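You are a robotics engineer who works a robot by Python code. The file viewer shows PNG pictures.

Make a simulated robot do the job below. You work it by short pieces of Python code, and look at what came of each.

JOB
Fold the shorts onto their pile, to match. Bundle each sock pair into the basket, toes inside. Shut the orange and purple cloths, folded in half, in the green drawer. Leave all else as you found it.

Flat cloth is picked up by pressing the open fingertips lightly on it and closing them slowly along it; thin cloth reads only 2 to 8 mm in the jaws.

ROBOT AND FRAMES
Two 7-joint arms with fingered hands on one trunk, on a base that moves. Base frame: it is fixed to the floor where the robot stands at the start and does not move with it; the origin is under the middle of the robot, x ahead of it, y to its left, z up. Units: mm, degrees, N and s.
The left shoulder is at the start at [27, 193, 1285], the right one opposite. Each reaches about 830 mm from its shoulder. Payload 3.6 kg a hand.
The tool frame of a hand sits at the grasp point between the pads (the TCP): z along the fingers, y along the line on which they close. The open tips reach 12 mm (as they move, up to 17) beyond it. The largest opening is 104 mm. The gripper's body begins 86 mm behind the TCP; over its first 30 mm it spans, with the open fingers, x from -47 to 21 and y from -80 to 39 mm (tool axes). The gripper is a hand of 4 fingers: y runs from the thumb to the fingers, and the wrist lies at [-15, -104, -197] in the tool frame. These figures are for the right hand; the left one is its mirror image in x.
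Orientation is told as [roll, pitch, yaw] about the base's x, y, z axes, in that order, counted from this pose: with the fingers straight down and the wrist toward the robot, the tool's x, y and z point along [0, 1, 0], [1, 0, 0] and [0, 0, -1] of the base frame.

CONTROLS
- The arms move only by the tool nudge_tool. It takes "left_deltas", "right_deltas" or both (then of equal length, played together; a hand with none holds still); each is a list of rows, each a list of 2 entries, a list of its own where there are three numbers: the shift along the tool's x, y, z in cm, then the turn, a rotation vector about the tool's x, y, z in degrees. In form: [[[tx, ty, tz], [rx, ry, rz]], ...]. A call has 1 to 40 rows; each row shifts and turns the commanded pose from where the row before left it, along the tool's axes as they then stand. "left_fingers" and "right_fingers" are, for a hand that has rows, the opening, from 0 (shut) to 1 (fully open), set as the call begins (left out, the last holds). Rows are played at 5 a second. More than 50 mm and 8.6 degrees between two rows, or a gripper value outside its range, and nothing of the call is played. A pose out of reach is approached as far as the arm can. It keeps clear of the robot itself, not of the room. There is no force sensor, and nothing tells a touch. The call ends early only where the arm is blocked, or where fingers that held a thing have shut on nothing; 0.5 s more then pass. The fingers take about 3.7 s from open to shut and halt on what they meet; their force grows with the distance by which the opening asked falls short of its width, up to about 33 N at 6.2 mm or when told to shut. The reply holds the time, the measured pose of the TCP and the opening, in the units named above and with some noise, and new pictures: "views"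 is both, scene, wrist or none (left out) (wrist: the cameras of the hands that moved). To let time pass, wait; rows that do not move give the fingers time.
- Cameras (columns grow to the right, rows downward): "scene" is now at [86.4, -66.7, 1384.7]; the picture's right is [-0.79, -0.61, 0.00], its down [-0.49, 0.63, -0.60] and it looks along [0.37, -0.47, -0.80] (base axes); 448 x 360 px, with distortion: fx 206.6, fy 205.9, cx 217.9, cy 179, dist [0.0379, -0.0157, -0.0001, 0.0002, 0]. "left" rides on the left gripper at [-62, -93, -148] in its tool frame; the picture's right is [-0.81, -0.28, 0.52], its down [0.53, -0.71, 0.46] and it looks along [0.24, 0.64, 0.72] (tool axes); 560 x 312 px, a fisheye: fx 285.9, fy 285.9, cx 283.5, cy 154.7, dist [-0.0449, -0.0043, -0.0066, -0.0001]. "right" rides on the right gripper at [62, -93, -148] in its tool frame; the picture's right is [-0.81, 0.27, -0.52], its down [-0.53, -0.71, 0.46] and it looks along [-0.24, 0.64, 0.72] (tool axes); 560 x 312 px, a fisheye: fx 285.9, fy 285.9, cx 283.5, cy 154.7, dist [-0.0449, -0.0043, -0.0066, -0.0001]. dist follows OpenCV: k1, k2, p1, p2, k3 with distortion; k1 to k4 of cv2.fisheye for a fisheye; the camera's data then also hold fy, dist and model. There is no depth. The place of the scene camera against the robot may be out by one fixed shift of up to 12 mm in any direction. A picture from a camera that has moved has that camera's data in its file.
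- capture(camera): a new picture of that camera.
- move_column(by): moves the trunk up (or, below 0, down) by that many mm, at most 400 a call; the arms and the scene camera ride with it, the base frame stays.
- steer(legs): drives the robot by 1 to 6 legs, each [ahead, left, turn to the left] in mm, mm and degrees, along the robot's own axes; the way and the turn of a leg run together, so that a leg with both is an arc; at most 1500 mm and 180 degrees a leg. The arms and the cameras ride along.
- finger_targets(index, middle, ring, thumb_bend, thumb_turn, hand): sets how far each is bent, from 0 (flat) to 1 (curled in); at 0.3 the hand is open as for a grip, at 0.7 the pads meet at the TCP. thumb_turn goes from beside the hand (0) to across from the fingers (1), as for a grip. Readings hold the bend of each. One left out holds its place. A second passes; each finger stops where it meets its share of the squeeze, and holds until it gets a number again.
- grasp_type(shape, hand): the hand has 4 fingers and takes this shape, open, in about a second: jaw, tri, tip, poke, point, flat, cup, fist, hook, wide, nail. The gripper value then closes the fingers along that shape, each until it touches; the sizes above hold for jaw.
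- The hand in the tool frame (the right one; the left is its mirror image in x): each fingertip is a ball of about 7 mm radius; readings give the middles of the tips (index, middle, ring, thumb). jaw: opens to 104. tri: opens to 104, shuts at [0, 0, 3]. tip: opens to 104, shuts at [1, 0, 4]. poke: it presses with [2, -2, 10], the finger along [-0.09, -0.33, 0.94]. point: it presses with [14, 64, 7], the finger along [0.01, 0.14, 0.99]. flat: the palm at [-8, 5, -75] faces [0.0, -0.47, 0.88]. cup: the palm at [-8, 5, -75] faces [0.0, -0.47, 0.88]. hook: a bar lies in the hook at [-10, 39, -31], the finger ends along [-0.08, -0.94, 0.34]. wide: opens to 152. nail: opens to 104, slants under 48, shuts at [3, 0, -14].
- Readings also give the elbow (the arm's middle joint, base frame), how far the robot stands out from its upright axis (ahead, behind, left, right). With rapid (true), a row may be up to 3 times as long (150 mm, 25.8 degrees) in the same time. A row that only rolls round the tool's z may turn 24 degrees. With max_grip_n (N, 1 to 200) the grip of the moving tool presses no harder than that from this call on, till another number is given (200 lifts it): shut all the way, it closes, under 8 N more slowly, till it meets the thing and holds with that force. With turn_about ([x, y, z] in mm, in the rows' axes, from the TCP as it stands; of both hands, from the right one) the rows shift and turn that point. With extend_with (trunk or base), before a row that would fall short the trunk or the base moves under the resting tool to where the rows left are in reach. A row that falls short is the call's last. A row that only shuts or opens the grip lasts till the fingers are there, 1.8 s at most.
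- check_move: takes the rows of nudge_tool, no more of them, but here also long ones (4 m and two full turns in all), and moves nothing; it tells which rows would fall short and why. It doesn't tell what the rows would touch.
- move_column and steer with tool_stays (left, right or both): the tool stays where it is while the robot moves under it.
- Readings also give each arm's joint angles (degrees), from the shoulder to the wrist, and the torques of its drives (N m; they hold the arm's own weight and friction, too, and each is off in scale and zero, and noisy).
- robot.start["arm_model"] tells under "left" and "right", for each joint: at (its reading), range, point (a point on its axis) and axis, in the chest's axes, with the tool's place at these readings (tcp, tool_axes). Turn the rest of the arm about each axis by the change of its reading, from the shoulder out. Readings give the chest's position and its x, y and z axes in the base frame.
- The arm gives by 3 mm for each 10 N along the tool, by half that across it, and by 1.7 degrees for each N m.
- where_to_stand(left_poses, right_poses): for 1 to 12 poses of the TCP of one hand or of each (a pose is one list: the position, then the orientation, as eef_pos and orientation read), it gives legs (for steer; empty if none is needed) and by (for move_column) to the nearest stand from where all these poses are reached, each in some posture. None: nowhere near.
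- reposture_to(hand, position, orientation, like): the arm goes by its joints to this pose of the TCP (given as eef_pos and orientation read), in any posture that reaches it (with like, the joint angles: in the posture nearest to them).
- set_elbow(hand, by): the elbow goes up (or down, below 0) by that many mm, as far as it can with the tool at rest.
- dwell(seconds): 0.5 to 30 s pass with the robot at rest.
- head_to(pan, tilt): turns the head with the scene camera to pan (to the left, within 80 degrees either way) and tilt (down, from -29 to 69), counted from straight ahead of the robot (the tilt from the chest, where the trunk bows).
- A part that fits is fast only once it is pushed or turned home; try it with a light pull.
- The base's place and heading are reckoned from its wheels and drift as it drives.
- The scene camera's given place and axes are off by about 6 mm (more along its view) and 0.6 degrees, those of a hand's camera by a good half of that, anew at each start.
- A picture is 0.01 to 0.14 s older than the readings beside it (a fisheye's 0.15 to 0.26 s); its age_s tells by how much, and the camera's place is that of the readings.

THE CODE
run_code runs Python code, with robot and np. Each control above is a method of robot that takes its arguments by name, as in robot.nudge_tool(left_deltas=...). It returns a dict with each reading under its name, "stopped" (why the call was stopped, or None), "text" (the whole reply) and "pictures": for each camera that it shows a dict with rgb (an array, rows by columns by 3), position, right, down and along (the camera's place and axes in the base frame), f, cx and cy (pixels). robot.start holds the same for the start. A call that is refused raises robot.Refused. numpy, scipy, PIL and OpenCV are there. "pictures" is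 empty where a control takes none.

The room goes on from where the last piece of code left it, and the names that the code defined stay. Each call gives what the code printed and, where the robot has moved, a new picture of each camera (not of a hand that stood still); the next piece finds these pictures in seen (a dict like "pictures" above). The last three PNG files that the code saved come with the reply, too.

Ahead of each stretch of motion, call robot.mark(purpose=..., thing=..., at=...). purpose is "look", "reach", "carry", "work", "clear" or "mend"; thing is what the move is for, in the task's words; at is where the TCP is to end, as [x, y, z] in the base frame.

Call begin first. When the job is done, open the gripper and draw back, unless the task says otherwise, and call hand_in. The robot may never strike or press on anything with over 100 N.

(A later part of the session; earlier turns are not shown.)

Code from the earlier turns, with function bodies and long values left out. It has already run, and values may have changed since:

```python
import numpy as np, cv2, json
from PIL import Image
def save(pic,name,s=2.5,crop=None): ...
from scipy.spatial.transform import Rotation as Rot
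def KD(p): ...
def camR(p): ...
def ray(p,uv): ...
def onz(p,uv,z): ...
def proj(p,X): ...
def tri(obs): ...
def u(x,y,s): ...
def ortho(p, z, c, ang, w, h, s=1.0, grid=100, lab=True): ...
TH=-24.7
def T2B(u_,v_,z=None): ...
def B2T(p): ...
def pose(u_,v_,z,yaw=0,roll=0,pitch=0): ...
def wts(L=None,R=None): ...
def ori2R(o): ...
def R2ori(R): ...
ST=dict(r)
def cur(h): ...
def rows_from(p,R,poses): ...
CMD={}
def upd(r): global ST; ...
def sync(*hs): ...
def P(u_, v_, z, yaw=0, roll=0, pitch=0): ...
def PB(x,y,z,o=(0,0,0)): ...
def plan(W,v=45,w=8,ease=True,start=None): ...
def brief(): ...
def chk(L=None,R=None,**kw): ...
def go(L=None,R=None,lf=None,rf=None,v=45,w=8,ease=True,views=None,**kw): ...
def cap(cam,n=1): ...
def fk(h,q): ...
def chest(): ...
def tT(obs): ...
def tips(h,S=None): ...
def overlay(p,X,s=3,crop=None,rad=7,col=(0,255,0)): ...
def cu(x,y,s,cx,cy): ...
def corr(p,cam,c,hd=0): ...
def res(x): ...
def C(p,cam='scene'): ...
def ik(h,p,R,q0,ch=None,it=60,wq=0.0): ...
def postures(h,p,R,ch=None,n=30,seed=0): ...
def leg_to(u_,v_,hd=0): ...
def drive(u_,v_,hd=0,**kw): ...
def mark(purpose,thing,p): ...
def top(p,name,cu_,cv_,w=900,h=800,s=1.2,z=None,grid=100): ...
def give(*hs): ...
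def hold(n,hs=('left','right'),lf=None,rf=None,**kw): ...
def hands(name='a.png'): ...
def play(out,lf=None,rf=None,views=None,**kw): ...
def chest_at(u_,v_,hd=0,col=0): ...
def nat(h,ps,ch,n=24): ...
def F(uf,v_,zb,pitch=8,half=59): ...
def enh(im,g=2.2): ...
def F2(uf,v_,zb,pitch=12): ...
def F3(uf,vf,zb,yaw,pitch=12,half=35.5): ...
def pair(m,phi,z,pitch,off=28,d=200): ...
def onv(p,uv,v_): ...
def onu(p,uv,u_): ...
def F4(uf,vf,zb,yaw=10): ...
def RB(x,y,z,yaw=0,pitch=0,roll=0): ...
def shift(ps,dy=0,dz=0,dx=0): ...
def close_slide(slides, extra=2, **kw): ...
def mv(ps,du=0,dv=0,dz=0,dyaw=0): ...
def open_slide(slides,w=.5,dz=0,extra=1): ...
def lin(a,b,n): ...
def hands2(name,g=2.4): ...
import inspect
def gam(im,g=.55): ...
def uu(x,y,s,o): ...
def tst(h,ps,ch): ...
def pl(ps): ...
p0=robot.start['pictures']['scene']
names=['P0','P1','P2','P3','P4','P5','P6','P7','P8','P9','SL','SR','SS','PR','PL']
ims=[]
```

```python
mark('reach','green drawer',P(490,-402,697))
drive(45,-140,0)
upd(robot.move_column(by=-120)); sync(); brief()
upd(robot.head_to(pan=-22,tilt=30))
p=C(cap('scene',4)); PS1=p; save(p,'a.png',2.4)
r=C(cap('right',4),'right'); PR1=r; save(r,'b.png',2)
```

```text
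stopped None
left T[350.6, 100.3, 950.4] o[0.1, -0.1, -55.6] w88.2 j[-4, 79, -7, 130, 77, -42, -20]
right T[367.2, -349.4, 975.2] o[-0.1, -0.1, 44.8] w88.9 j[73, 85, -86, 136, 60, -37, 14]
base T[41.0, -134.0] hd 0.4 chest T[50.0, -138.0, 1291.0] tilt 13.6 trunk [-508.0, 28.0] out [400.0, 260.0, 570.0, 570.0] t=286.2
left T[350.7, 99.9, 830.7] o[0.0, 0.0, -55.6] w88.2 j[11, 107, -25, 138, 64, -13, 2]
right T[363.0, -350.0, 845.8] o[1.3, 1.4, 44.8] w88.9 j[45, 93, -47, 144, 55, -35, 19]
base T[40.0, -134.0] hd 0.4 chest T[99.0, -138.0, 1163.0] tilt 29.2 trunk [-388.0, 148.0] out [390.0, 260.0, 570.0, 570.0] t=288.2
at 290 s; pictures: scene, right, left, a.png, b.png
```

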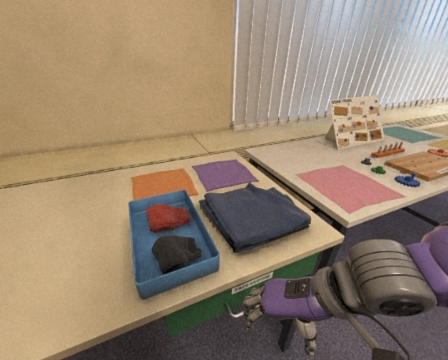

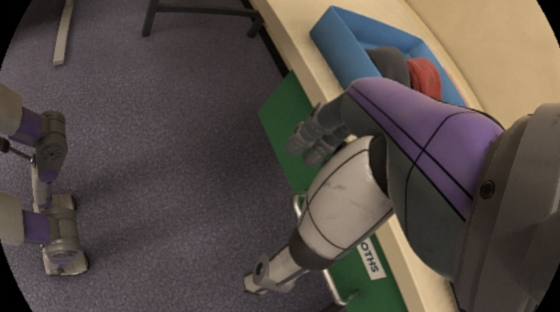

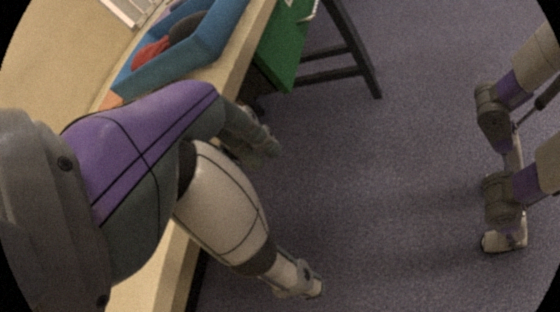

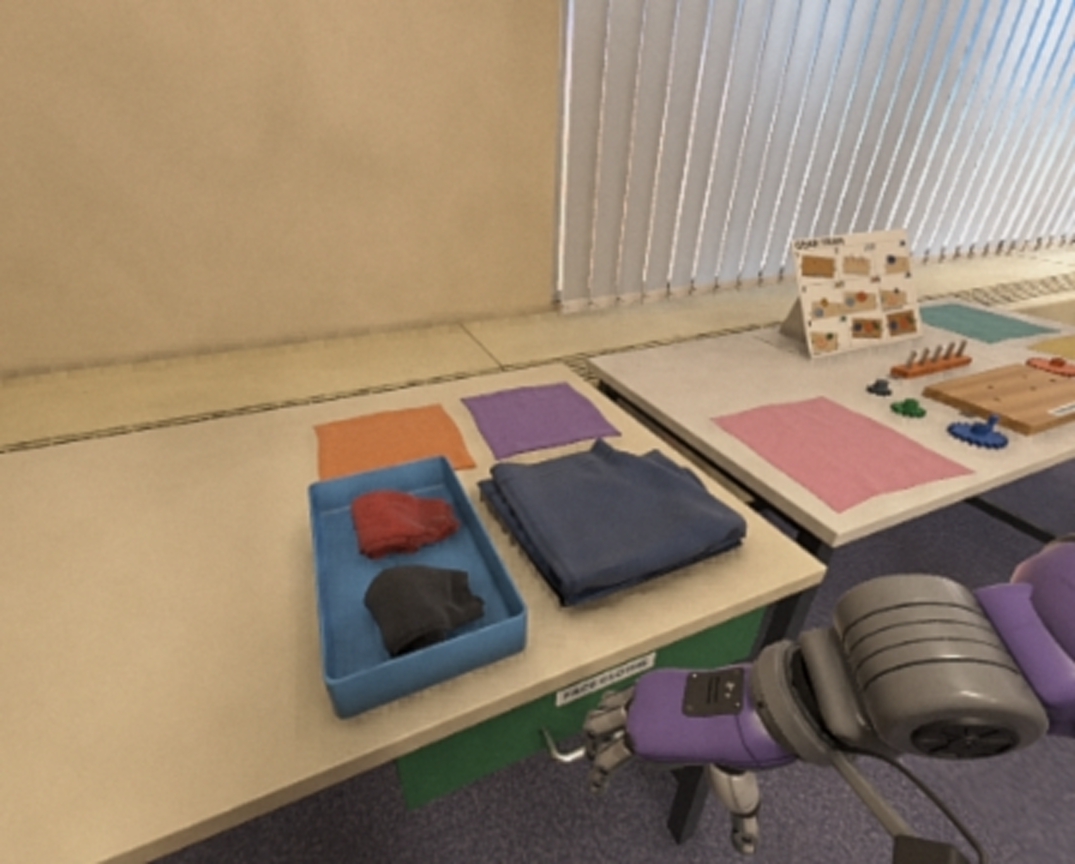

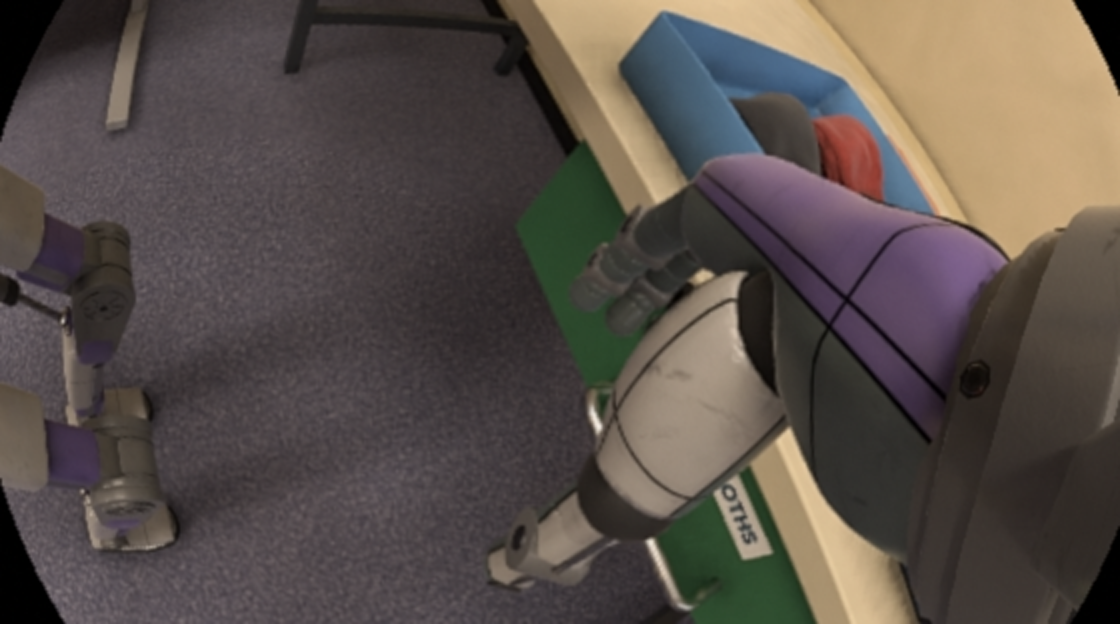

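```python
PL1=C(cap('left',8),'left'); PR1=C(cap('right',6),'right'); PS1=C(cap('scene',6))
save(gam(PS1['rgb'],.7),'a.png',6,crop=(150,240,340,360))
save(gam(PR1['rgb'],.7),'b.png',4,crop=(230,50,440,312))
save(gam(PL1['rgb'],.7),'c.png',7,crop=(220,0,390,125))
```

```text
at 290 s; pictures: a.png, b.png, c.png
```

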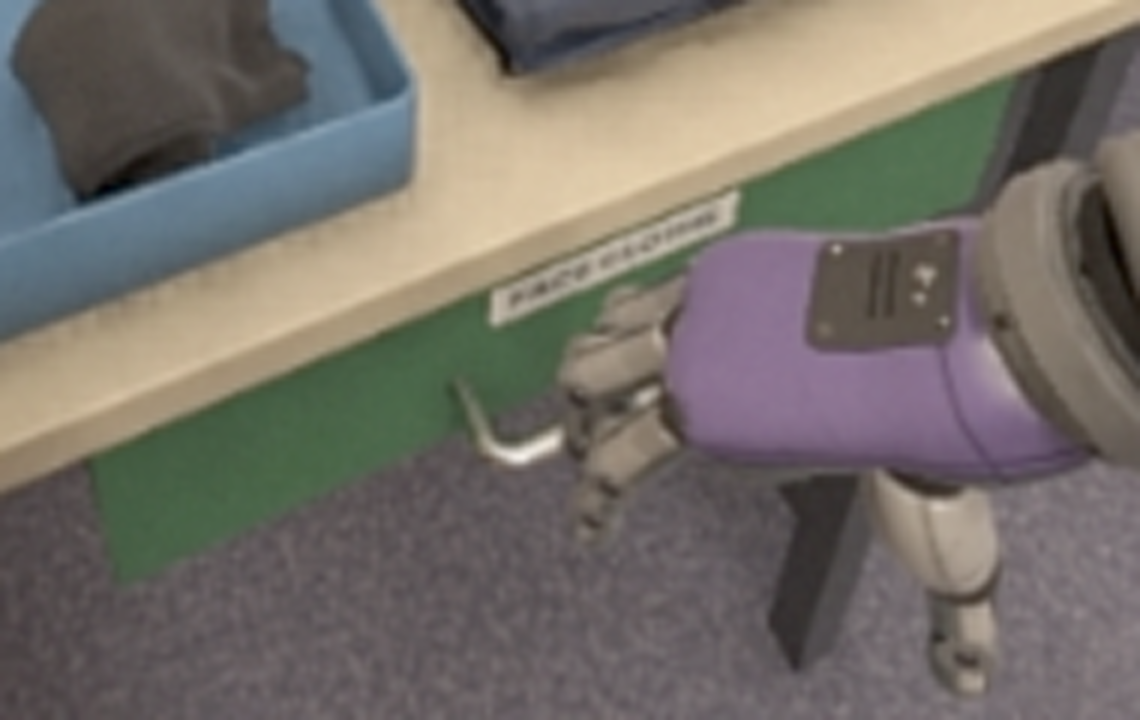

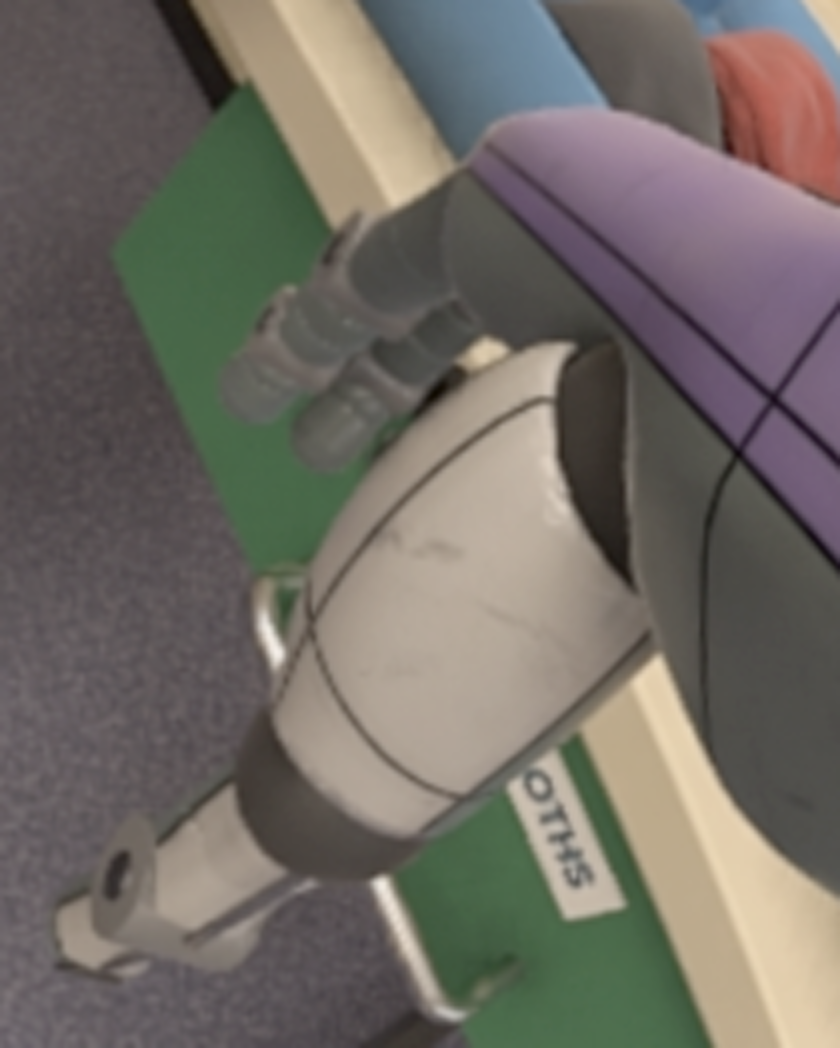

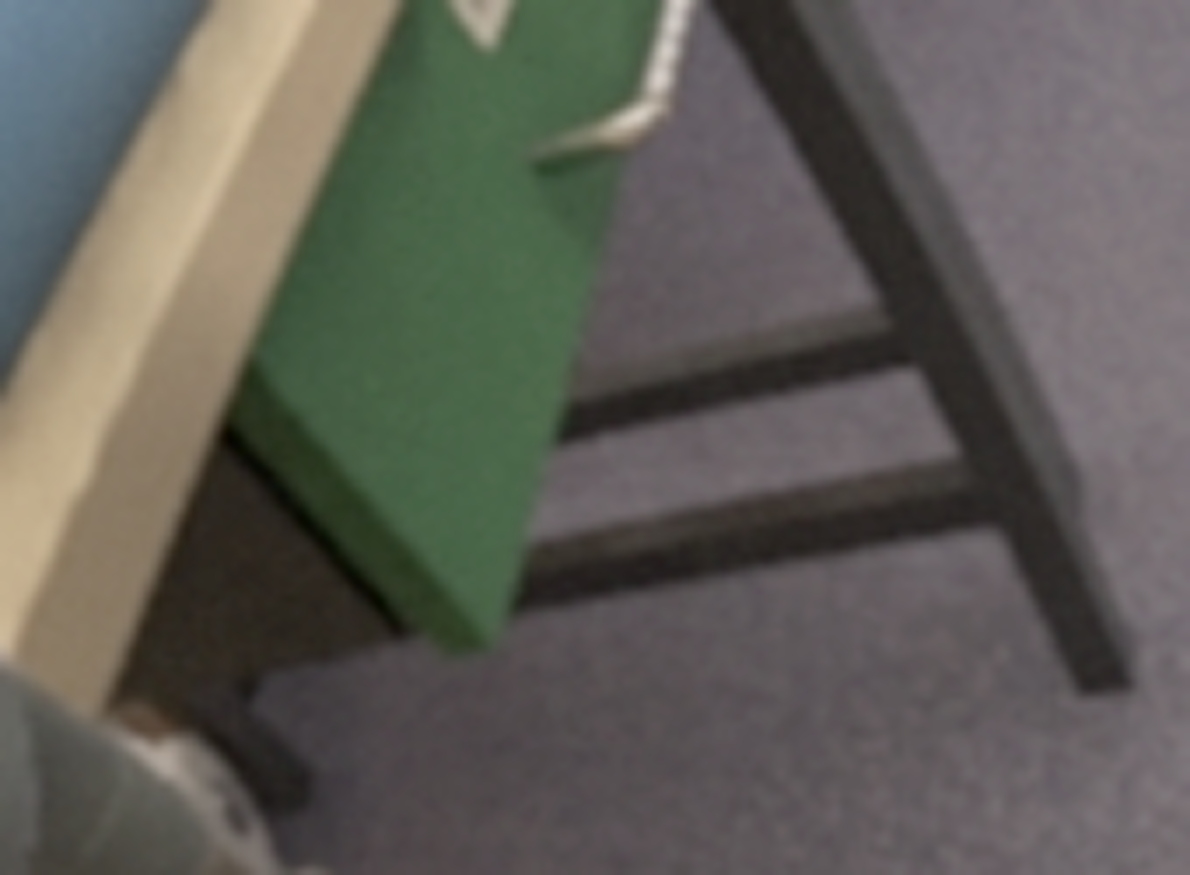

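```python
S_=lambda x,y:(PS1,uu(x,y,6,(150,240))); R_=lambda x,y:(PR1,uu(x,y,4,(230,50))); L_=lambda x,y:(PL1,uu(x,y,7,(220,0)))
print('bottom-left',tT([S_(122,585),R_(111,252),L_(492,648)]))
print('bar left end',tT([S_(517,456),R_(263,612),L_(655,103)]))
print('post root left',tT([S_(456,380),L_(535,160)]))
print('label br',tT([S_(737,222),R_(565,920)]))
print('label bl',tT([S_(494,327),L_(490,50)]))
print('bar right end',B2T(onz(*R_(437,1005),697)).round(1), 'root',B2T(onz(*R_(518,967),697)).round(1))
for xy in [(30,470),(500,262),(1000,52)]: print('table edge',B2T(onz(*S_(xy[0],xy[1]-27),800)).round(1))
print('front right edge',onu(*S_(1005,90),537))
```

```text
bottom-left ([518.8, -162.9, 656.2], [1.6, 1.9, 1.5])
bar left end ([482.3, -329.9, 700.9], [1.0, 0.6, 0.9])
post root left ([520.2, -317.5, 701.2], [1.2, 1.2])
label br ([526.0, -467.1, 727.9], [0.6, 0.6])
label bl ([519.8, -334.5, 733.2], [0.2, 0.2])
bar right end [[ 487.  -475.6  697. ]] root [[ 526.2 -481.6  697. ]]
table edge [[ 508.8 -142.2  800. ]]
table edge [[ 518.9 -334.   800. ]]
table edge [[ 531.2 -614.4  800. ]]
front right edge [[ 537. -643.  734.]]
at 290 s; pictures: none, as the robot has not moved
```

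```python
YD=1.4
def HB(d=0,back=0,pitch=-48):
    ps=P(484,-395,700,yaw=YD,pitch=pitch); a=np.radians(YD)
    ps=(ps[0]+ps[1][:,2]*(6-back),ps[1]); return mv(ps,-d*np.cos(a),-d*np.sin(a))
Rw=[P(405,-385,780,yaw=18,pitch=-28),HB(0,45),HB()]
chk(None,Rw+[HB(150),HB(320)])
out=plan({'right':Rw+[HB(150),HB(320)]})
print(robot.check_move(right_deltas=rows_from(*CMD['right'],out['right']))['text'])
```

```text
21 rows: every row is in reach
every row is in reach
right fingertips at the last pose, as now bent (base frame): [[21.0, -446.0, 730.0], [15.0, -461.0, 730.0], [6.0, -475.0, 734.0], [-45.0, -424.0, 654.0]]
at 290 s; pictures: scene
```

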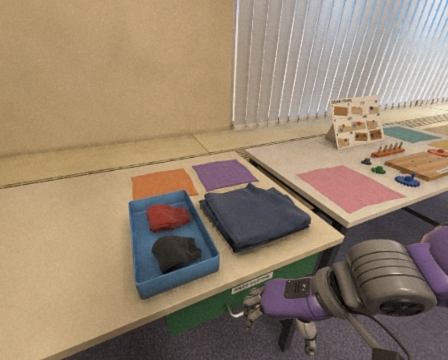

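```python
mark('reach','green drawer',HB())
go(None,[Rw[0],HB(0,32)],rf=.36,v=25,w=7); brief(); print(ST['right_elbow'],B2T(ST['right_elbow']))
r=C(cap('right',3),'right'); p=C(cap('scene',3))
def draw(pic,pts,s=2.5,crop=None):
    im=cv2.resize(gam(pic['rgb'],.75),None,fx=s,fy=s,interpolation=cv2.INTER_CUBIC)
    for q in proj(pic,np.array(pts)): cv2.circle(im,(int((q[0]+.5)*s),int((q[1]+.5)*s)),3,(255,0,0),-1)
    if crop: im=im[int(crop[1]*s):int(crop[3]*s),int(crop[0]*s):int(crop[2]*s)]
    return Image.fromarray(im)
bar=[T2B(482.3+3.6*k,-330-144*k,700) for k in np.linspace(0,1,7)]
draw(r,bar,2).save('a.png'); draw(p,bar,5,(180,240,400,360)).save('b.png')
```

```text
left T[350.7, 99.9, 830.4] o[-0.0, 0.1, -55.6] w88.2 j[11, 106, -24, 138, 64, -13, 2]
right T[465.2, -394.9, 716.4] o[0.0, -47.9, 1.5] w35.9 j[45, 61, -86, 104, -74, -70, 134]
base T[40.0, -134.0] hd 0.4 chest T[99.0, -138.0, 1164.0] tilt 29.2 trunk [-388.0, 148.0] out [450.0, 260.0, 570.0, 520.0] t=292.2
[-94.0, -607.0, 987.0] [ 168.24554511 -590.7439687   987.        ]
at 292 s; pictures: scene, right, a.png, b.png
```

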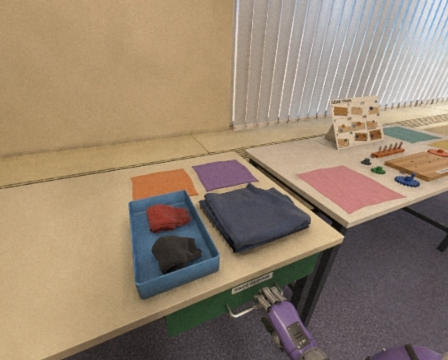

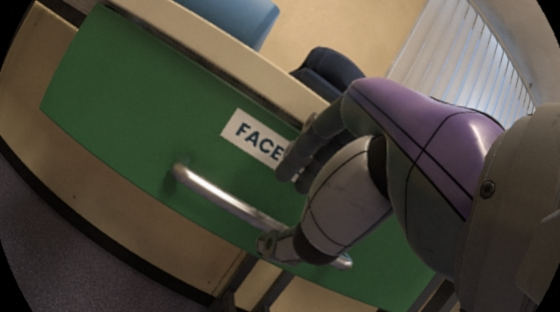

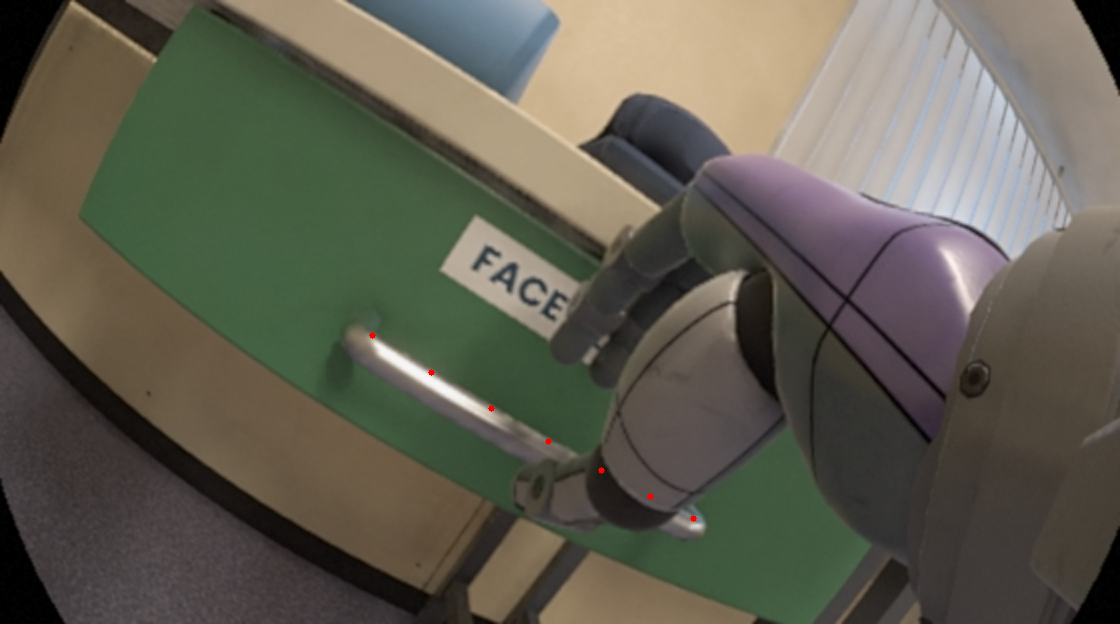

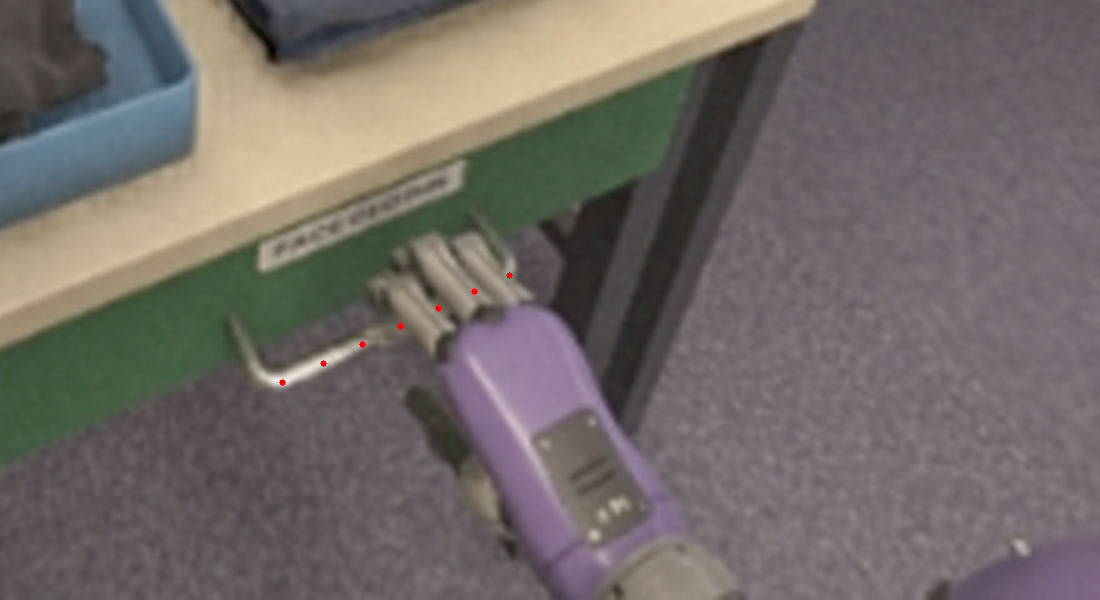

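```python
def HB(d=0,back=0,pitch=-48):
    ps=P(482,-395,696.5,yaw=YD,pitch=pitch); a=np.radians(YD)
    ps=(ps[0]+ps[1][:,2]*(6-back),ps[1]); return mv(ps,-d*np.cos(a),-d*np.sin(a))
mark('reach','green drawer',HB())
go(None,[HB()],v=12); give('right')
hold(8,('right',),rf=0,max_grip_n=22); give('right'); brief()
chk(None,[HB(150),HB(320)])
```

```text
right cmd z 692.5 err [-0.1  0.9 -1.6] w 35.9 tq [7.12, 8.62, 3.44, 4.08, -0.97, -0.67, -0.09] tipz [4.5, 3.7, 0.1, 3.0] tipy [25.8, 26.0, 27.1, -27.1]
right cmd z 692.5 err [ 1.5  0.7 -3.1] w 4.8 tq [6.81, 9.21, 3.14, 4.64, -1.42, -1.14, 0.01] tipz [2.8, 3.8, 0.3, 2.8] tipy [9.1, 7.9, 12.4, -6.0]
left T[351.1, 99.9, 830.2] o[-0.1, 0.1, -55.6] w88.2 j[11, 106, -24, 138, 64, -13, 2]
right T[488.0, -394.2, 689.4] o[-0.1, -47.9, 1.7] w4.8 j[46, 56, -85, 95, -75, -67, 137]
base T[40.0, -134.0] hd 0.4 chest T[99.0, -138.0, 1164.0] tilt 29.2 trunk [-388.0, 148.0] out [470.0, 260.0, 570.0, 500.0] t=296.6
9 rows: every row is in reach
at 297 s; pictures: scene, right
```

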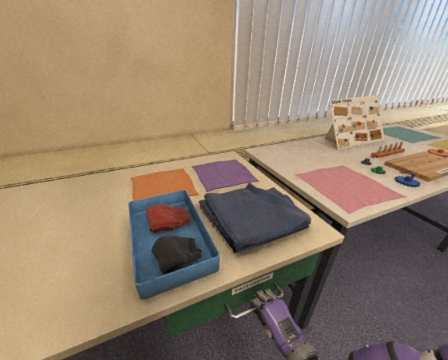

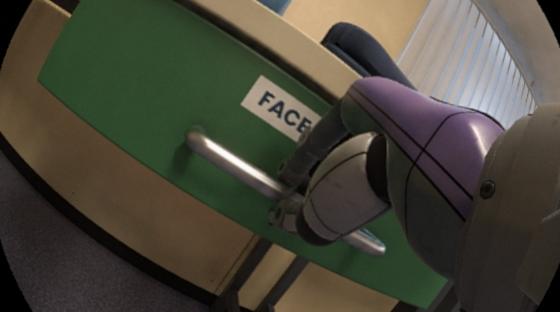

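```python
mark('work','green drawer',HB(170))
go(None,[mv(HB(170),dz=-1.5)],v=20); give('right'); brief()
p=C(cap('scene',3)); save(p,'a.png',2.4)
```

```text
right cmd z 691.0 err [ 1.7  0.6 -2.8] w 4.9 tq [-0.82, 10.77, 0.64, 4.28, -1.42, -1.64, 0.02] tipz [3.2, 3.3, -0.1, 1.4] tipy [7.8, 7.5, 10.4, -4.9]
left T[350.9, 100.0, 830.2] o[-0.1, 0.1, -55.6] w88.2 j[11, 107, -24, 138, 64, -13, 2]
right T[318.2, -398.5, 688.2] o[-0.2, -47.8, 1.9] w4.9 j[29, 61, -92, 102, -88, -87, 138]
base T[40.0, -134.0] hd 0.4 chest T[99.0, -138.0, 1164.0] tilt 29.2 trunk [-388.0, 148.0] out [380.0, 260.0, 570.0, 520.0] t=299.0
at 299 s; pictures: scene, right, a.png
```

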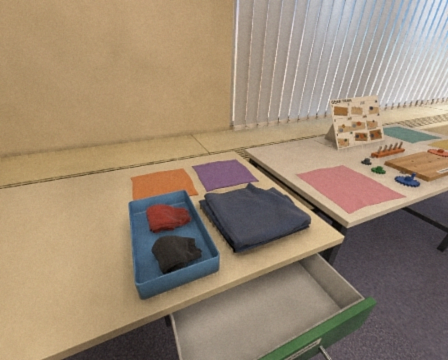

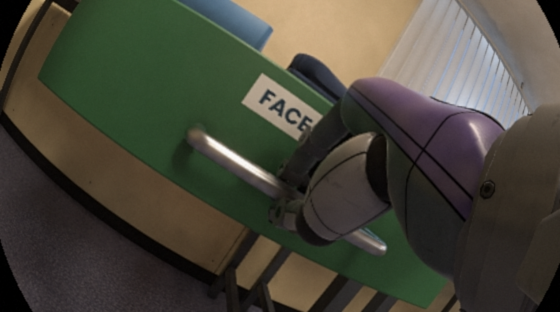

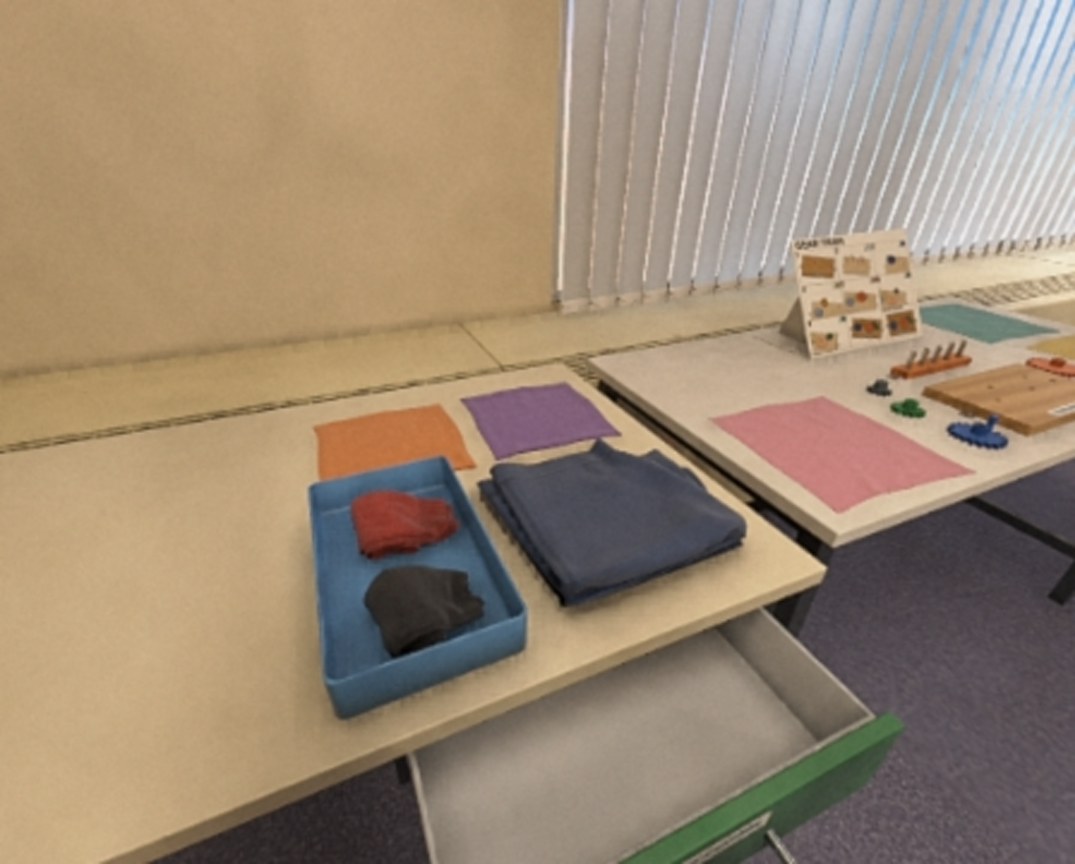

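```python
l=C(cap('left',8),'left'); save(gam(l['rgb'],.6),'a.png',2.2)
for xy in [(722,628),(820,742)]: print(B2T(onz(p,u(*xy,2.4),662)).round())
for xy in [(765,610),(870,715),(414,756),(432,860)]: print(B2T(onz(p,u(*xy,2.4),752)).round())
```

```text
[[ 576. -629.  662.]]
[[ 408. -626.  662.]]
[[ 528. -634.  752.]]
[[ 383. -633.  752.]]
[[ 519. -177.  752.]]
[[ 432. -176.  752.]]
at 299 s; pictures: a.png
```

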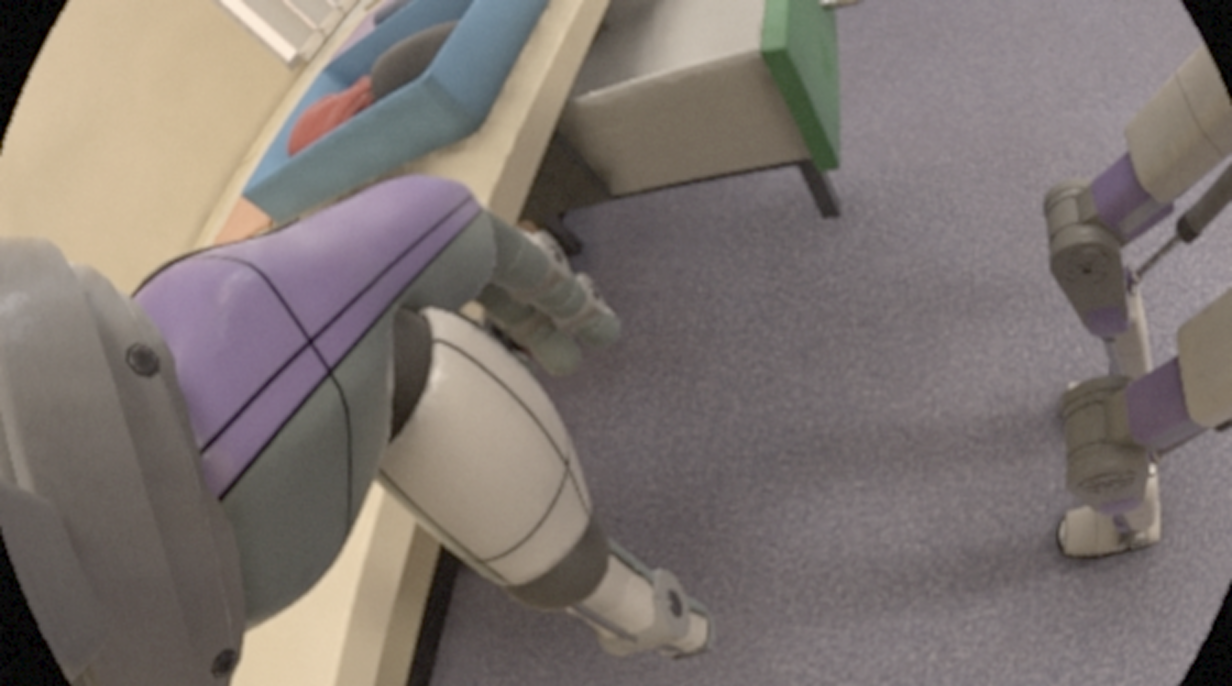

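```python
mark('work','green drawer',HB(320))
for d in (225,262,293,320):
    r=go(None,[mv(HB(d),dz=-1.5)],v=12,ease=False); give('right')
    e=B2T(cur('right')[0]-CMD['right'][0]); DOPEN=d
    if e[0]>3.2 or r['stopped'] or ST['right_width']<3: print('resistance at',d); break
brief()
p=C(cap('scene',3)); save(p,'a.png',2.4)
```

```text
right cmd z 691.0 err [ 1.   0.6 -2.9] w 4.9 tq [-3.46, 10.37, -0.4, 4.06, -1.38, -1.66, 0.02] tipz [3.1, 3.3, -0.1, 1.4] tipy [8.3, 7.5, 10.4, -4.9]
right cmd z 691.0 err [ 1.9  0.6 -2.9] w 4.6 tq [-5.03, 10.58, -0.85, 3.82, -1.21, -1.82, -0.05] tipz [2.9, 2.5, 0.2, 1.2] tipy [6.9, 5.8, 9.6, -5.2]
right cmd z 691.0 err [ 1.6  1.3 -3.3] w 3.2 tq [-7.4, 10.58, -1.07, 3.59, -1.38, -2.07, -0.04] tipz [2.5, 3.4, -0.1, 1.9] tipy [7.1, 5.6, 9.8, -5.7]
right cmd z 691.0 err [ 1.7  1.2 -3.4] w 2.3 tq [-8.72, 10.39, -1.44, 2.98, -0.92, -2.0, -0.08] tipz [2.7, 3.4, -0.1, 2.2] tipy [6.1, 5.6, 9.8, -4.4]
resistance at 320
left T[350.9, 100.1, 830.2] o[-0.1, 0.1, -55.6] w88.2 j[11, 107, -24, 138, 64, -13, 2]
right T[168.3, -401.5, 687.6] o[-0.0, -47.9, 1.7] w2.3 j[10, 56, -94, 93, -99, -104, 140]
base T[40.0, -134.0] hd 0.4 chest T[99.0, -138.0, 1164.0] tilt 29.2 trunk [-388.0, 148.0] out [380.0, 260.0, 570.0, 500.0] t=303.8
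at 304 s; pictures: scene, right, a.png
```

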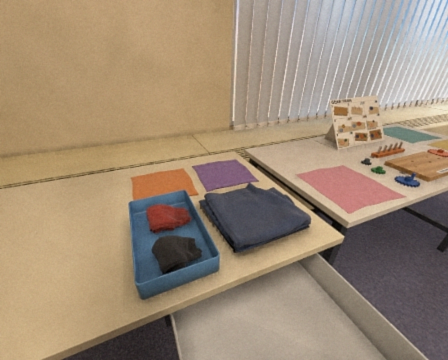

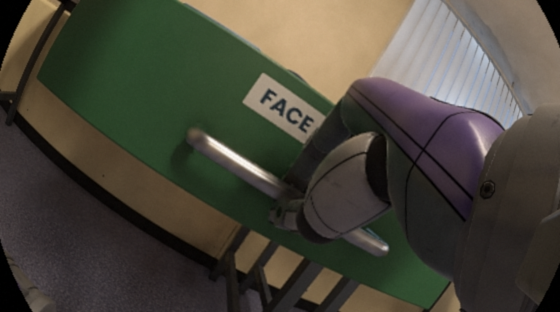

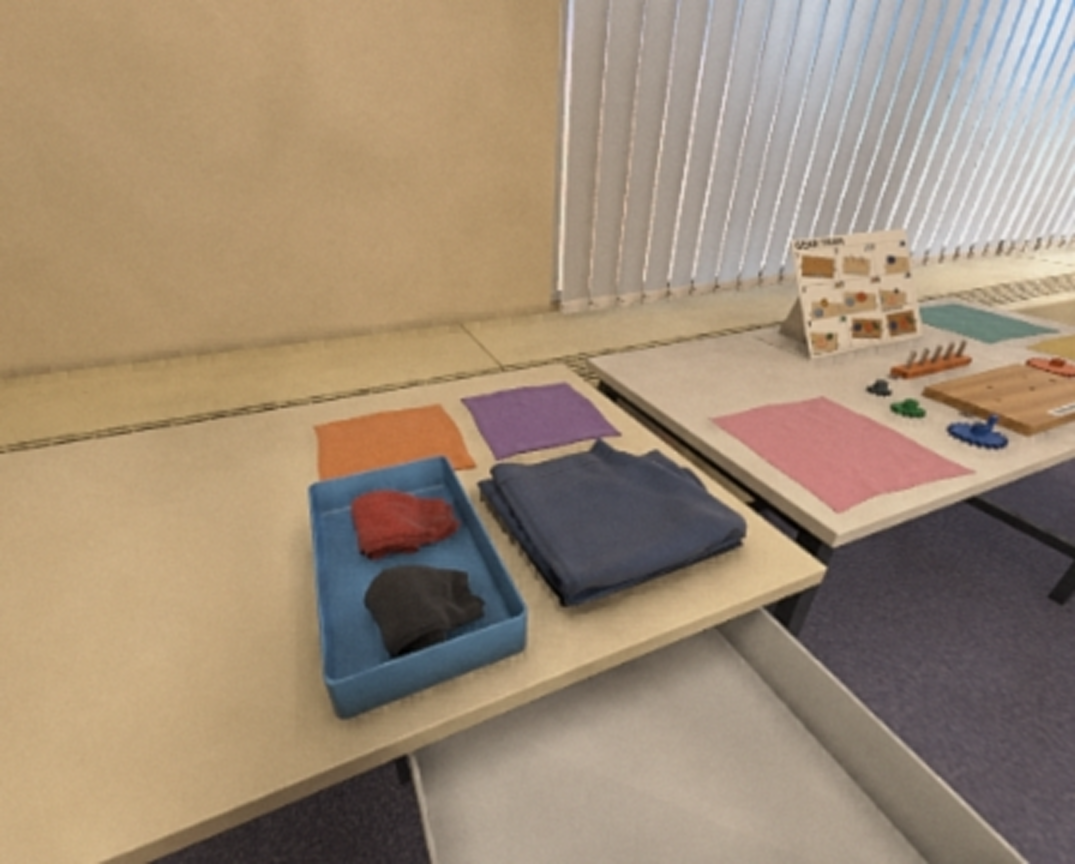

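```python
for pt in (-48,-42,-36):
    print(pt); chk(None,[mv(HB(380,pitch=pt),dz=-1.5)],v=12)
# laying poses from the left side
for (bu,bv) in [(295,-30),(295,-60)]:
    ch=chest_at(bu,bv,-89,-120)
    for vv,z,pt in [(-350,800,10),(-490,680,38),(-205,800,10),(-340,680,38)]:
        print((bu,bv),vv,z,pt,tst('left',P(340+92,vv,z,yaw=-89,pitch=pt),ch),tst('right',P(340-92,vv,z,yaw=-89,pitch=pt),ch))
```

```text
-48
7 rows: every row is in reach
-42
7 rows: every row is in reach
-36
7 rows: every row is in reach
(295, -30) -350 800 10 None (3, [37, 21, -48, 140, -1, -112, 51], [14, -166, 860])
(295, -30) -490 680 38 (20, [59, 19, -37, 79, 32, -95, 30], [575, -268, 905]) (22, [64, 13, -47, 75, 33, -93, 39], [59, -299, 911])
(295, -30) -205 800 10 None None
(295, -30) -340 680 38 (16, [38, 31, -39, 113, 31, -99, 45], [636, -160, 884]) (11, [40, 19, -44, 109, 23, -104, 49], [22, -185, 862])
(295, -60) -350 800 10 None None
(295, -60) -490 680 38 (19, [55, 21, -37, 87, 32, -96, 33], [589, -276, 896]) (19, [60, 15, -47, 84, 33, -96, 43], [45, -309, 900])
(295, -60) -205 800 10 None None
(295, -60) -340 680 38 (17, [33, 34, -39, 118, 29, -98, 47], [646, -168, 886]) (10, [34, 18, -43, 114, 18, -105, 48], [25, -183, 855])
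at 304 s; pictures: scene
```

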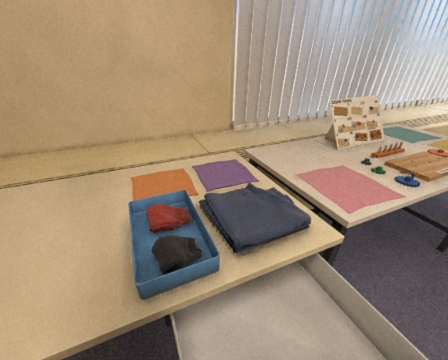

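```python
import time
mark('work','green drawer',HB(380))
for d,pt in ((350,-46.5),(378,-45)):
    r=go(None,[mv(HB(d,pitch=pt),dz=-2)],v=10,ease=False); give('right')
    e=B2T(cur('right')[0]-CMD['right'][0]); DOPEN=d
    if e[0]>3.2 or r['stopped']: print('resistance at',d); break
brief()
```

```text
right cmd z 690.4 err [ 1.3  1.3 -2.8] w 1.5 tq [-10.41, 9.57, -1.98, 2.89, -0.95, -1.85, -0.06] tipz [3.0, 3.4, -0.1, 2.2] tipy [5.7, 5.6, 9.8, -4.4]
right cmd z 690.3 err [ 2.8  1.3 -2.8] w 1.3 tq [-15.06, 9.22, -3.11, 2.14, -0.67, -1.69, -0.05] tipz [2.5, 3.4, -0.1, 2.2] tipy [6.6, 5.6, 9.8, -4.4]
left T[351.0, 100.1, 830.1] o[-0.1, 0.1, -55.6] w88.2 j[11, 107, -24, 138, 64, -13, 2]
right T[111.2, -402.8, 687.5] o[0.3, -45.3, 1.5] w1.3 j[-2, 54, -86, 89, -105, -104, 143]
base T[40.0, -134.0] hd 0.4 chest T[99.0, -138.0, 1164.0] tilt 29.2 trunk [-388.0, 148.0] out [380.0, 260.0, 570.0, 500.0] t=306.0
at 306 s; pictures: scene, right
```

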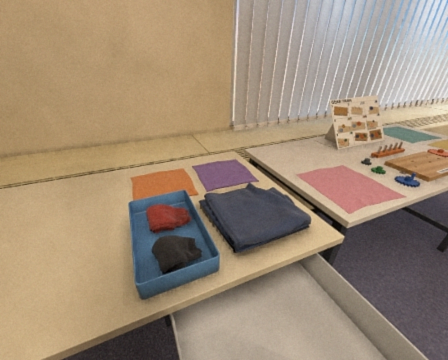

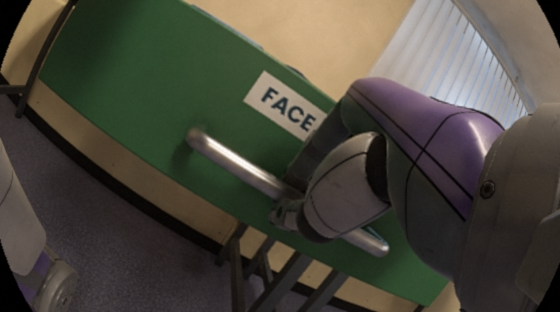

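```python
for (bu,bv,hd) in [(398,35,-18),(405,30,-14),(395,35,-22),(410,25,-12)]:
    ch=chest_at(bu,bv,hd,-120)
    print((bu,bv,hd)); print('  L',tst('left',P(1039,-150,812,yaw=0),ch), tst('left',P(1039,-150,960,yaw=0),ch)); print('  R',tst('right',P(1039,-333,812,yaw=0),ch))
def asif(ps,bu,bv,hd):
    # pose ps as it would stand to the robot at that stand, moved to the present stand
    b=ST['robot x, y, heading']; A=Rot.from_euler('z',b[2]-(TH+hd),degrees=True).as_matrix()
    return (np.array([b[0],b[1],0])+A@(ps[0]-T2B(bu,bv,0)),A@ps[1])
st=(398,35,-18)
Lp=asif(P(1039,-150,810),*st); Rp=asif(P(1039,-333,810),*st)
Lr=[RB(330,200,880,yaw=-40),RB(400,130,930,yaw=-15),RB(480,60,930,yaw=0)]
Rr=[HB(378,35,-45),RB(150,-300,850,yaw=0,pitch=-20),RB(480,-170,930,yaw=10)]
chk(Lr+[mv(Lp,dz=60),Lp],Rr+[mv(Rp,dz=60),Rp])
print(B2T(Lp[0]),B2T(Rp[0]))
```

```text
(398, 35, -18)
  L (27, [86, 4, -57, 62, 14, -79, 64], [784, 112, 997]) (16, [92, -1, -38, 70, 7, -99, 50], [792, 84, 1032])
  R (43, [94, 20, -62, 46, 58, -50, 4], [647, -337, 1040])
(405, 30, -14)
  L (15, [78, -8, -38, 59, -5, -79, 51], [747, 82, 970]) (16, [92, -7, -37, 68, 4, -98, 48], [784, 78, 1032])
  R (53, [92, 30, -63, 58, 57, -51, 11], [647, -365, 1035])
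(395, 35, -22)
  L (33, [84, 10, -55, 67, 14, -82, 65], [791, 115, 989]) (14, [91, 5, -38, 74, 9, -101, 51], [803, 88, 1027])
  R (32, [97, 10, -61, 34, 60, -48, -4], [650, -311, 1050])
(410, 25, -12)
  L (13, [78, -10, -38, 59, -6, -79, 50], [745, 80, 969]) (14, [91, -9, -37, 68, 3, -98, 47], [781, 75, 1030])
  R (57, [90, 34, -63, 63, 56, -51, 15], [648, -381, 1034])
26 rows: left hand would fall short: row 2, 3, 4, 5, 6, 7, 8, 9, 10, 11, 12, 13, 14, 16 (row 2: joint 4 at its end (1 is at the shoulder); short by 10.0 mm and 2.0 degrees; another posture of the arm reaches the last pose; with extend_with the robot looks for a place from which the rows are in reach)
right hand would fall short: row 7, 8, 9, 10, 11, 12, 13, 14, 15, 16, 17, 18, 19, 20, 21, 22 (row 7: joint 4 at its end (1 is at the shoulder); short by 4.0 mm and 0.0 degrees; another posture of the arm reaches the last pose; with extend_with the robot looks for a place from which the rows are in reach)
[ 706.77599816 -107.41130834  810.        ] [ 764.53977192 -281.05561847  810.        ]
at 306 s; pictures: scene
```

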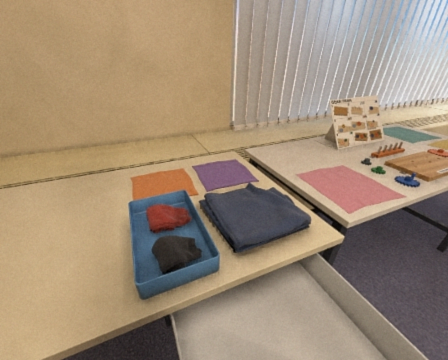

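```python
Lr=[RB(335,240,850,yaw=-55),RB(400,240,885,yaw=-48),RB(480,200,910,yaw=-30),RB(560,130,920,yaw=-5)]
Rr=[HB(378,38,-45),RB(70,-350,810,yaw=0,pitch=-35),RB(350,-340,860,yaw=8,pitch=-15),RB(560,-170,920,yaw=14)]
chk(Lr+[mv(Lp,dz=60),Lp],Rr+[mv(Rp,dz=60),Rp])
```

```text
26 rows: right hand would fall short: row 23, 24, 25, 26 (row 23: joint 1, 2 at its end (1 is at the shoulder); short by 21.0 mm and 0.0 degrees; another posture of the arm reaches the last pose; with extend_with the robot looks for a place from which the rows are in reach)
at 306 s; pictures: scene
```

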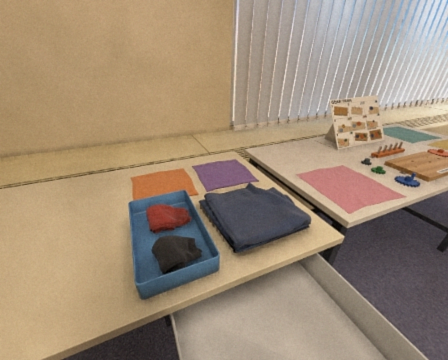

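```python
cands={
'a':[HB(378,38,-45),RB(90,-340,800,yaw=10,pitch=-30),RB(340,-270,835,yaw=45,pitch=0),RB(560,-170,920,yaw=20)],
'b':[HB(378,38,-45),RB(90,-340,800,yaw=10,pitch=-25),RB(300,-330,840,yaw=30,pitch=5),RB(560,-170,920,yaw=20)],
'c':[HB(378,38,-45),RB(90,-340,800,yaw=-10,pitch=-25),RB(300,-380,840,yaw=-20,pitch=0),RB(560,-170,920,yaw=14)],
'd':[HB(378,38,-45),RB(90,-340,800,yaw=25,pitch=-25),RB(300,-280,830,yaw=55,pitch=0),RB(560,-170,920,yaw=25)],
}
for k,W_ in cands.items():
    print(k); chk(Lr+[mv(Lp,dz=60),Lp],W_+[mv(Rp,dz=60),Rp])
```

```text
a
25 rows: right hand would fall short: row 22, 23, 24, 25 (row 22: joint 1, 2 at its end (1 is at the shoulder); short by 21.0 mm and 0.0 degrees; another posture of the arm reaches the last pose; with extend_with the robot looks for a place from which the rows are in reach)
b
25 rows: right hand would fall short: row 22, 23, 24, 25 (row 22: joint 1, 2 at its end (1 is at the shoulder); short by 20.0 mm and 0.0 degrees; another posture of the arm reaches the last pose; with extend_with the robot looks for a place from which the rows are in reach)
c
26 rows: right hand would fall short: row 8, 9, 10, 11, 12, 13, 14, 15, 16, 17, 18, 19, 20 (row 8: joint 4 at its end (1 is at the shoulder); short by 34.0 mm and 4.0 degrees; another posture of the arm reaches the last pose; with extend_with the robot looks for a place from which the rows are in reach)
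d
26 rows: right hand would fall short: row 23, 24, 25, 26 (row 23: joint 1, 2 at its end (1 is at the shoulder); short by 19.0 mm and 1.0 degrees; another posture of the arm reaches the last pose; with extend_with the robot looks for a place from which the rows are in reach)
at 306 s; pictures: scene
```

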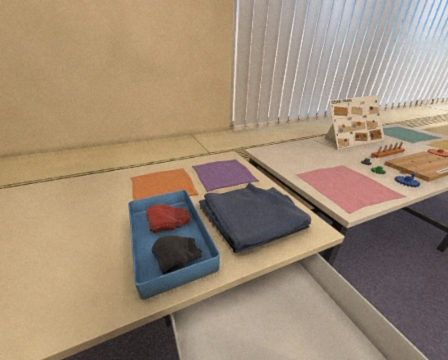

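```python
mark('clear','green drawer',cands['a'][-1])
hold(6,('right',),rf=.4); give('right')
go(Lr,cands['a'],lf=.48,rf=.48,v=[15,40,45,45]); brief(); print(B2T(ST['left_elbow']),B2T(ST['right_elbow']))
chk([mv(Lp,dz=60),Lp],[mv(Rp,dz=60),Rp])
```

```text
right cmd z 690.3 err [-0.8  0.2 -0.8] w 42.2 tq [-9.0, 7.77, -1.49, 3.13, -1.01, -0.74, -0.06] tipz [3.1, 4.2, 0.0, 3.3] tipy [27.9, 28.5, 28.3, -29.2]
left T[599.3, -0.3, 919.7] o[-0.1, 0.1, -4.8] w49.0 j[-35, 139, 51, 112, 58, -49, 82]
right T[601.4, -300.6, 919.4] o[0.1, 0.2, 20.4] w48.6 j[-20, 147, 24, 109, 65, -18, 71]
base T[40.0, -134.0] hd 0.4 chest T[99.0, -138.0, 1163.0] tilt 29.2 trunk [-388.0, 148.0] out [630.0, 260.0, 450.0, 430.0] t=313.8
[ 351.90487232  240.0082516  1243.        ] [ 339.84559681 -487.6012411  1308.        ]
8 rows: left hand would fall short: row 3, 4, 5, 6, 7, 8 (row 3: joint 1, 2 at its end (1 is at the shoulder); short by 35.0 mm and 4.0 degrees; another posture of the arm reaches the last pose; with extend_with the robot looks for a place from which the rows are in reach)
right hand would fall short: row 4, 5, 6, 7, 8 (row 4: joint 1, 2 at its end (1 is at the shoulder); short by 10.0 mm and 0.0 degrees; another posture of the arm reaches the last pose; with extend_with the robot looks for a place from which the rows are in reach)
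at 314 s; pictures: scene, right, left
```

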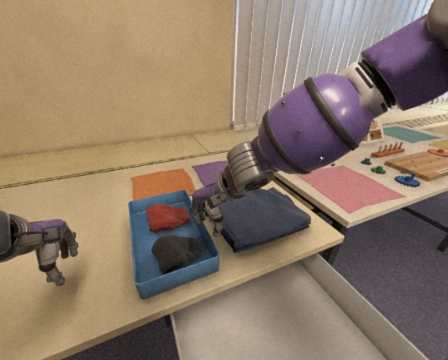

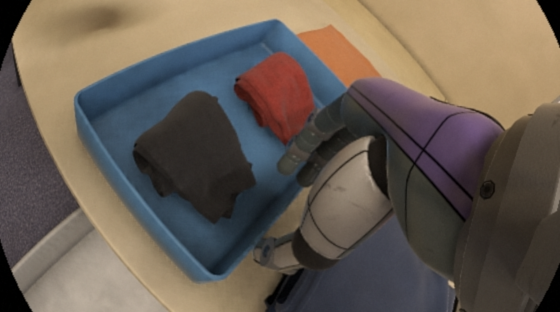

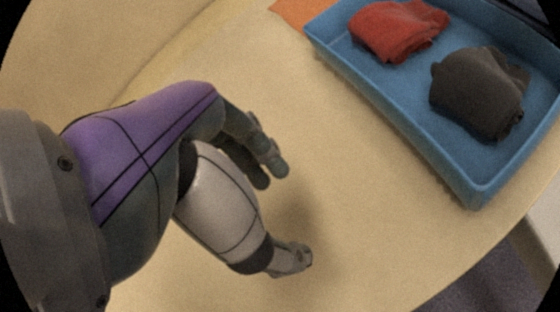

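```python
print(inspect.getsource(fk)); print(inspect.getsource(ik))
st=(398,35,-18); ch=chest_at(*st,-120)
QT={}
for h,ps in (('left',P(1030,-145,930)),('right',P(1030,-333,930))):
    S=nat(h,ps,ch,n=30); print(h,S)
    q0=np.array(ST[h+'_joint angles']); q1=np.array(S[0][1],float); QT[h]=q1
    for s in np.linspace(0,1,9):
        o=fk(h,q0+(q1-q0)*s,ch); print('  ',B2T(o[0]).round(),'z-axis',B2T(o[1][:,2]).round(2),'elbow',B2T(o[2]).round())
```

```text
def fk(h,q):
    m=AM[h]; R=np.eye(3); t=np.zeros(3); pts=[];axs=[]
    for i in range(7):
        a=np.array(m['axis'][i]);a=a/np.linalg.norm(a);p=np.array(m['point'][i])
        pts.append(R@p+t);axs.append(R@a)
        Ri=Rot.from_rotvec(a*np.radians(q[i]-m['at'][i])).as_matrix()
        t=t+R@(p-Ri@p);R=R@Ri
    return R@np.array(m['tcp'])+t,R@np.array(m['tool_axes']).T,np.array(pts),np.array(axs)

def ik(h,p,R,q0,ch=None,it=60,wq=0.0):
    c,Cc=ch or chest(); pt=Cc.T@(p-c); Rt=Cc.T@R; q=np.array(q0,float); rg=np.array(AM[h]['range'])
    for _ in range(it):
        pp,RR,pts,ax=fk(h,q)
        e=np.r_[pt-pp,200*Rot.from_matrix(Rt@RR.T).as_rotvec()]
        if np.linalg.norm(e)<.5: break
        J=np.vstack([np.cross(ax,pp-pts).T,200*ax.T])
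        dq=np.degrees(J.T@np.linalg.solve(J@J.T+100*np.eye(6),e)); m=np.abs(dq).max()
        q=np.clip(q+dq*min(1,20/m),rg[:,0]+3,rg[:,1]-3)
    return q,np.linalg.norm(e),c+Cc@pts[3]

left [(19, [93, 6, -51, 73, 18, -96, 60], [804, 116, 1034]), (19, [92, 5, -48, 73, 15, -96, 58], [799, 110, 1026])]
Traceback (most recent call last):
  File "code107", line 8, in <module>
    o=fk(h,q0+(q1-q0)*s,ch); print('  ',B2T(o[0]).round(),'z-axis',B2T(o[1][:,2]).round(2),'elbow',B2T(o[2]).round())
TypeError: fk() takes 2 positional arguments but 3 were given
at 314 s; pictures: none, as the robot has not moved
```

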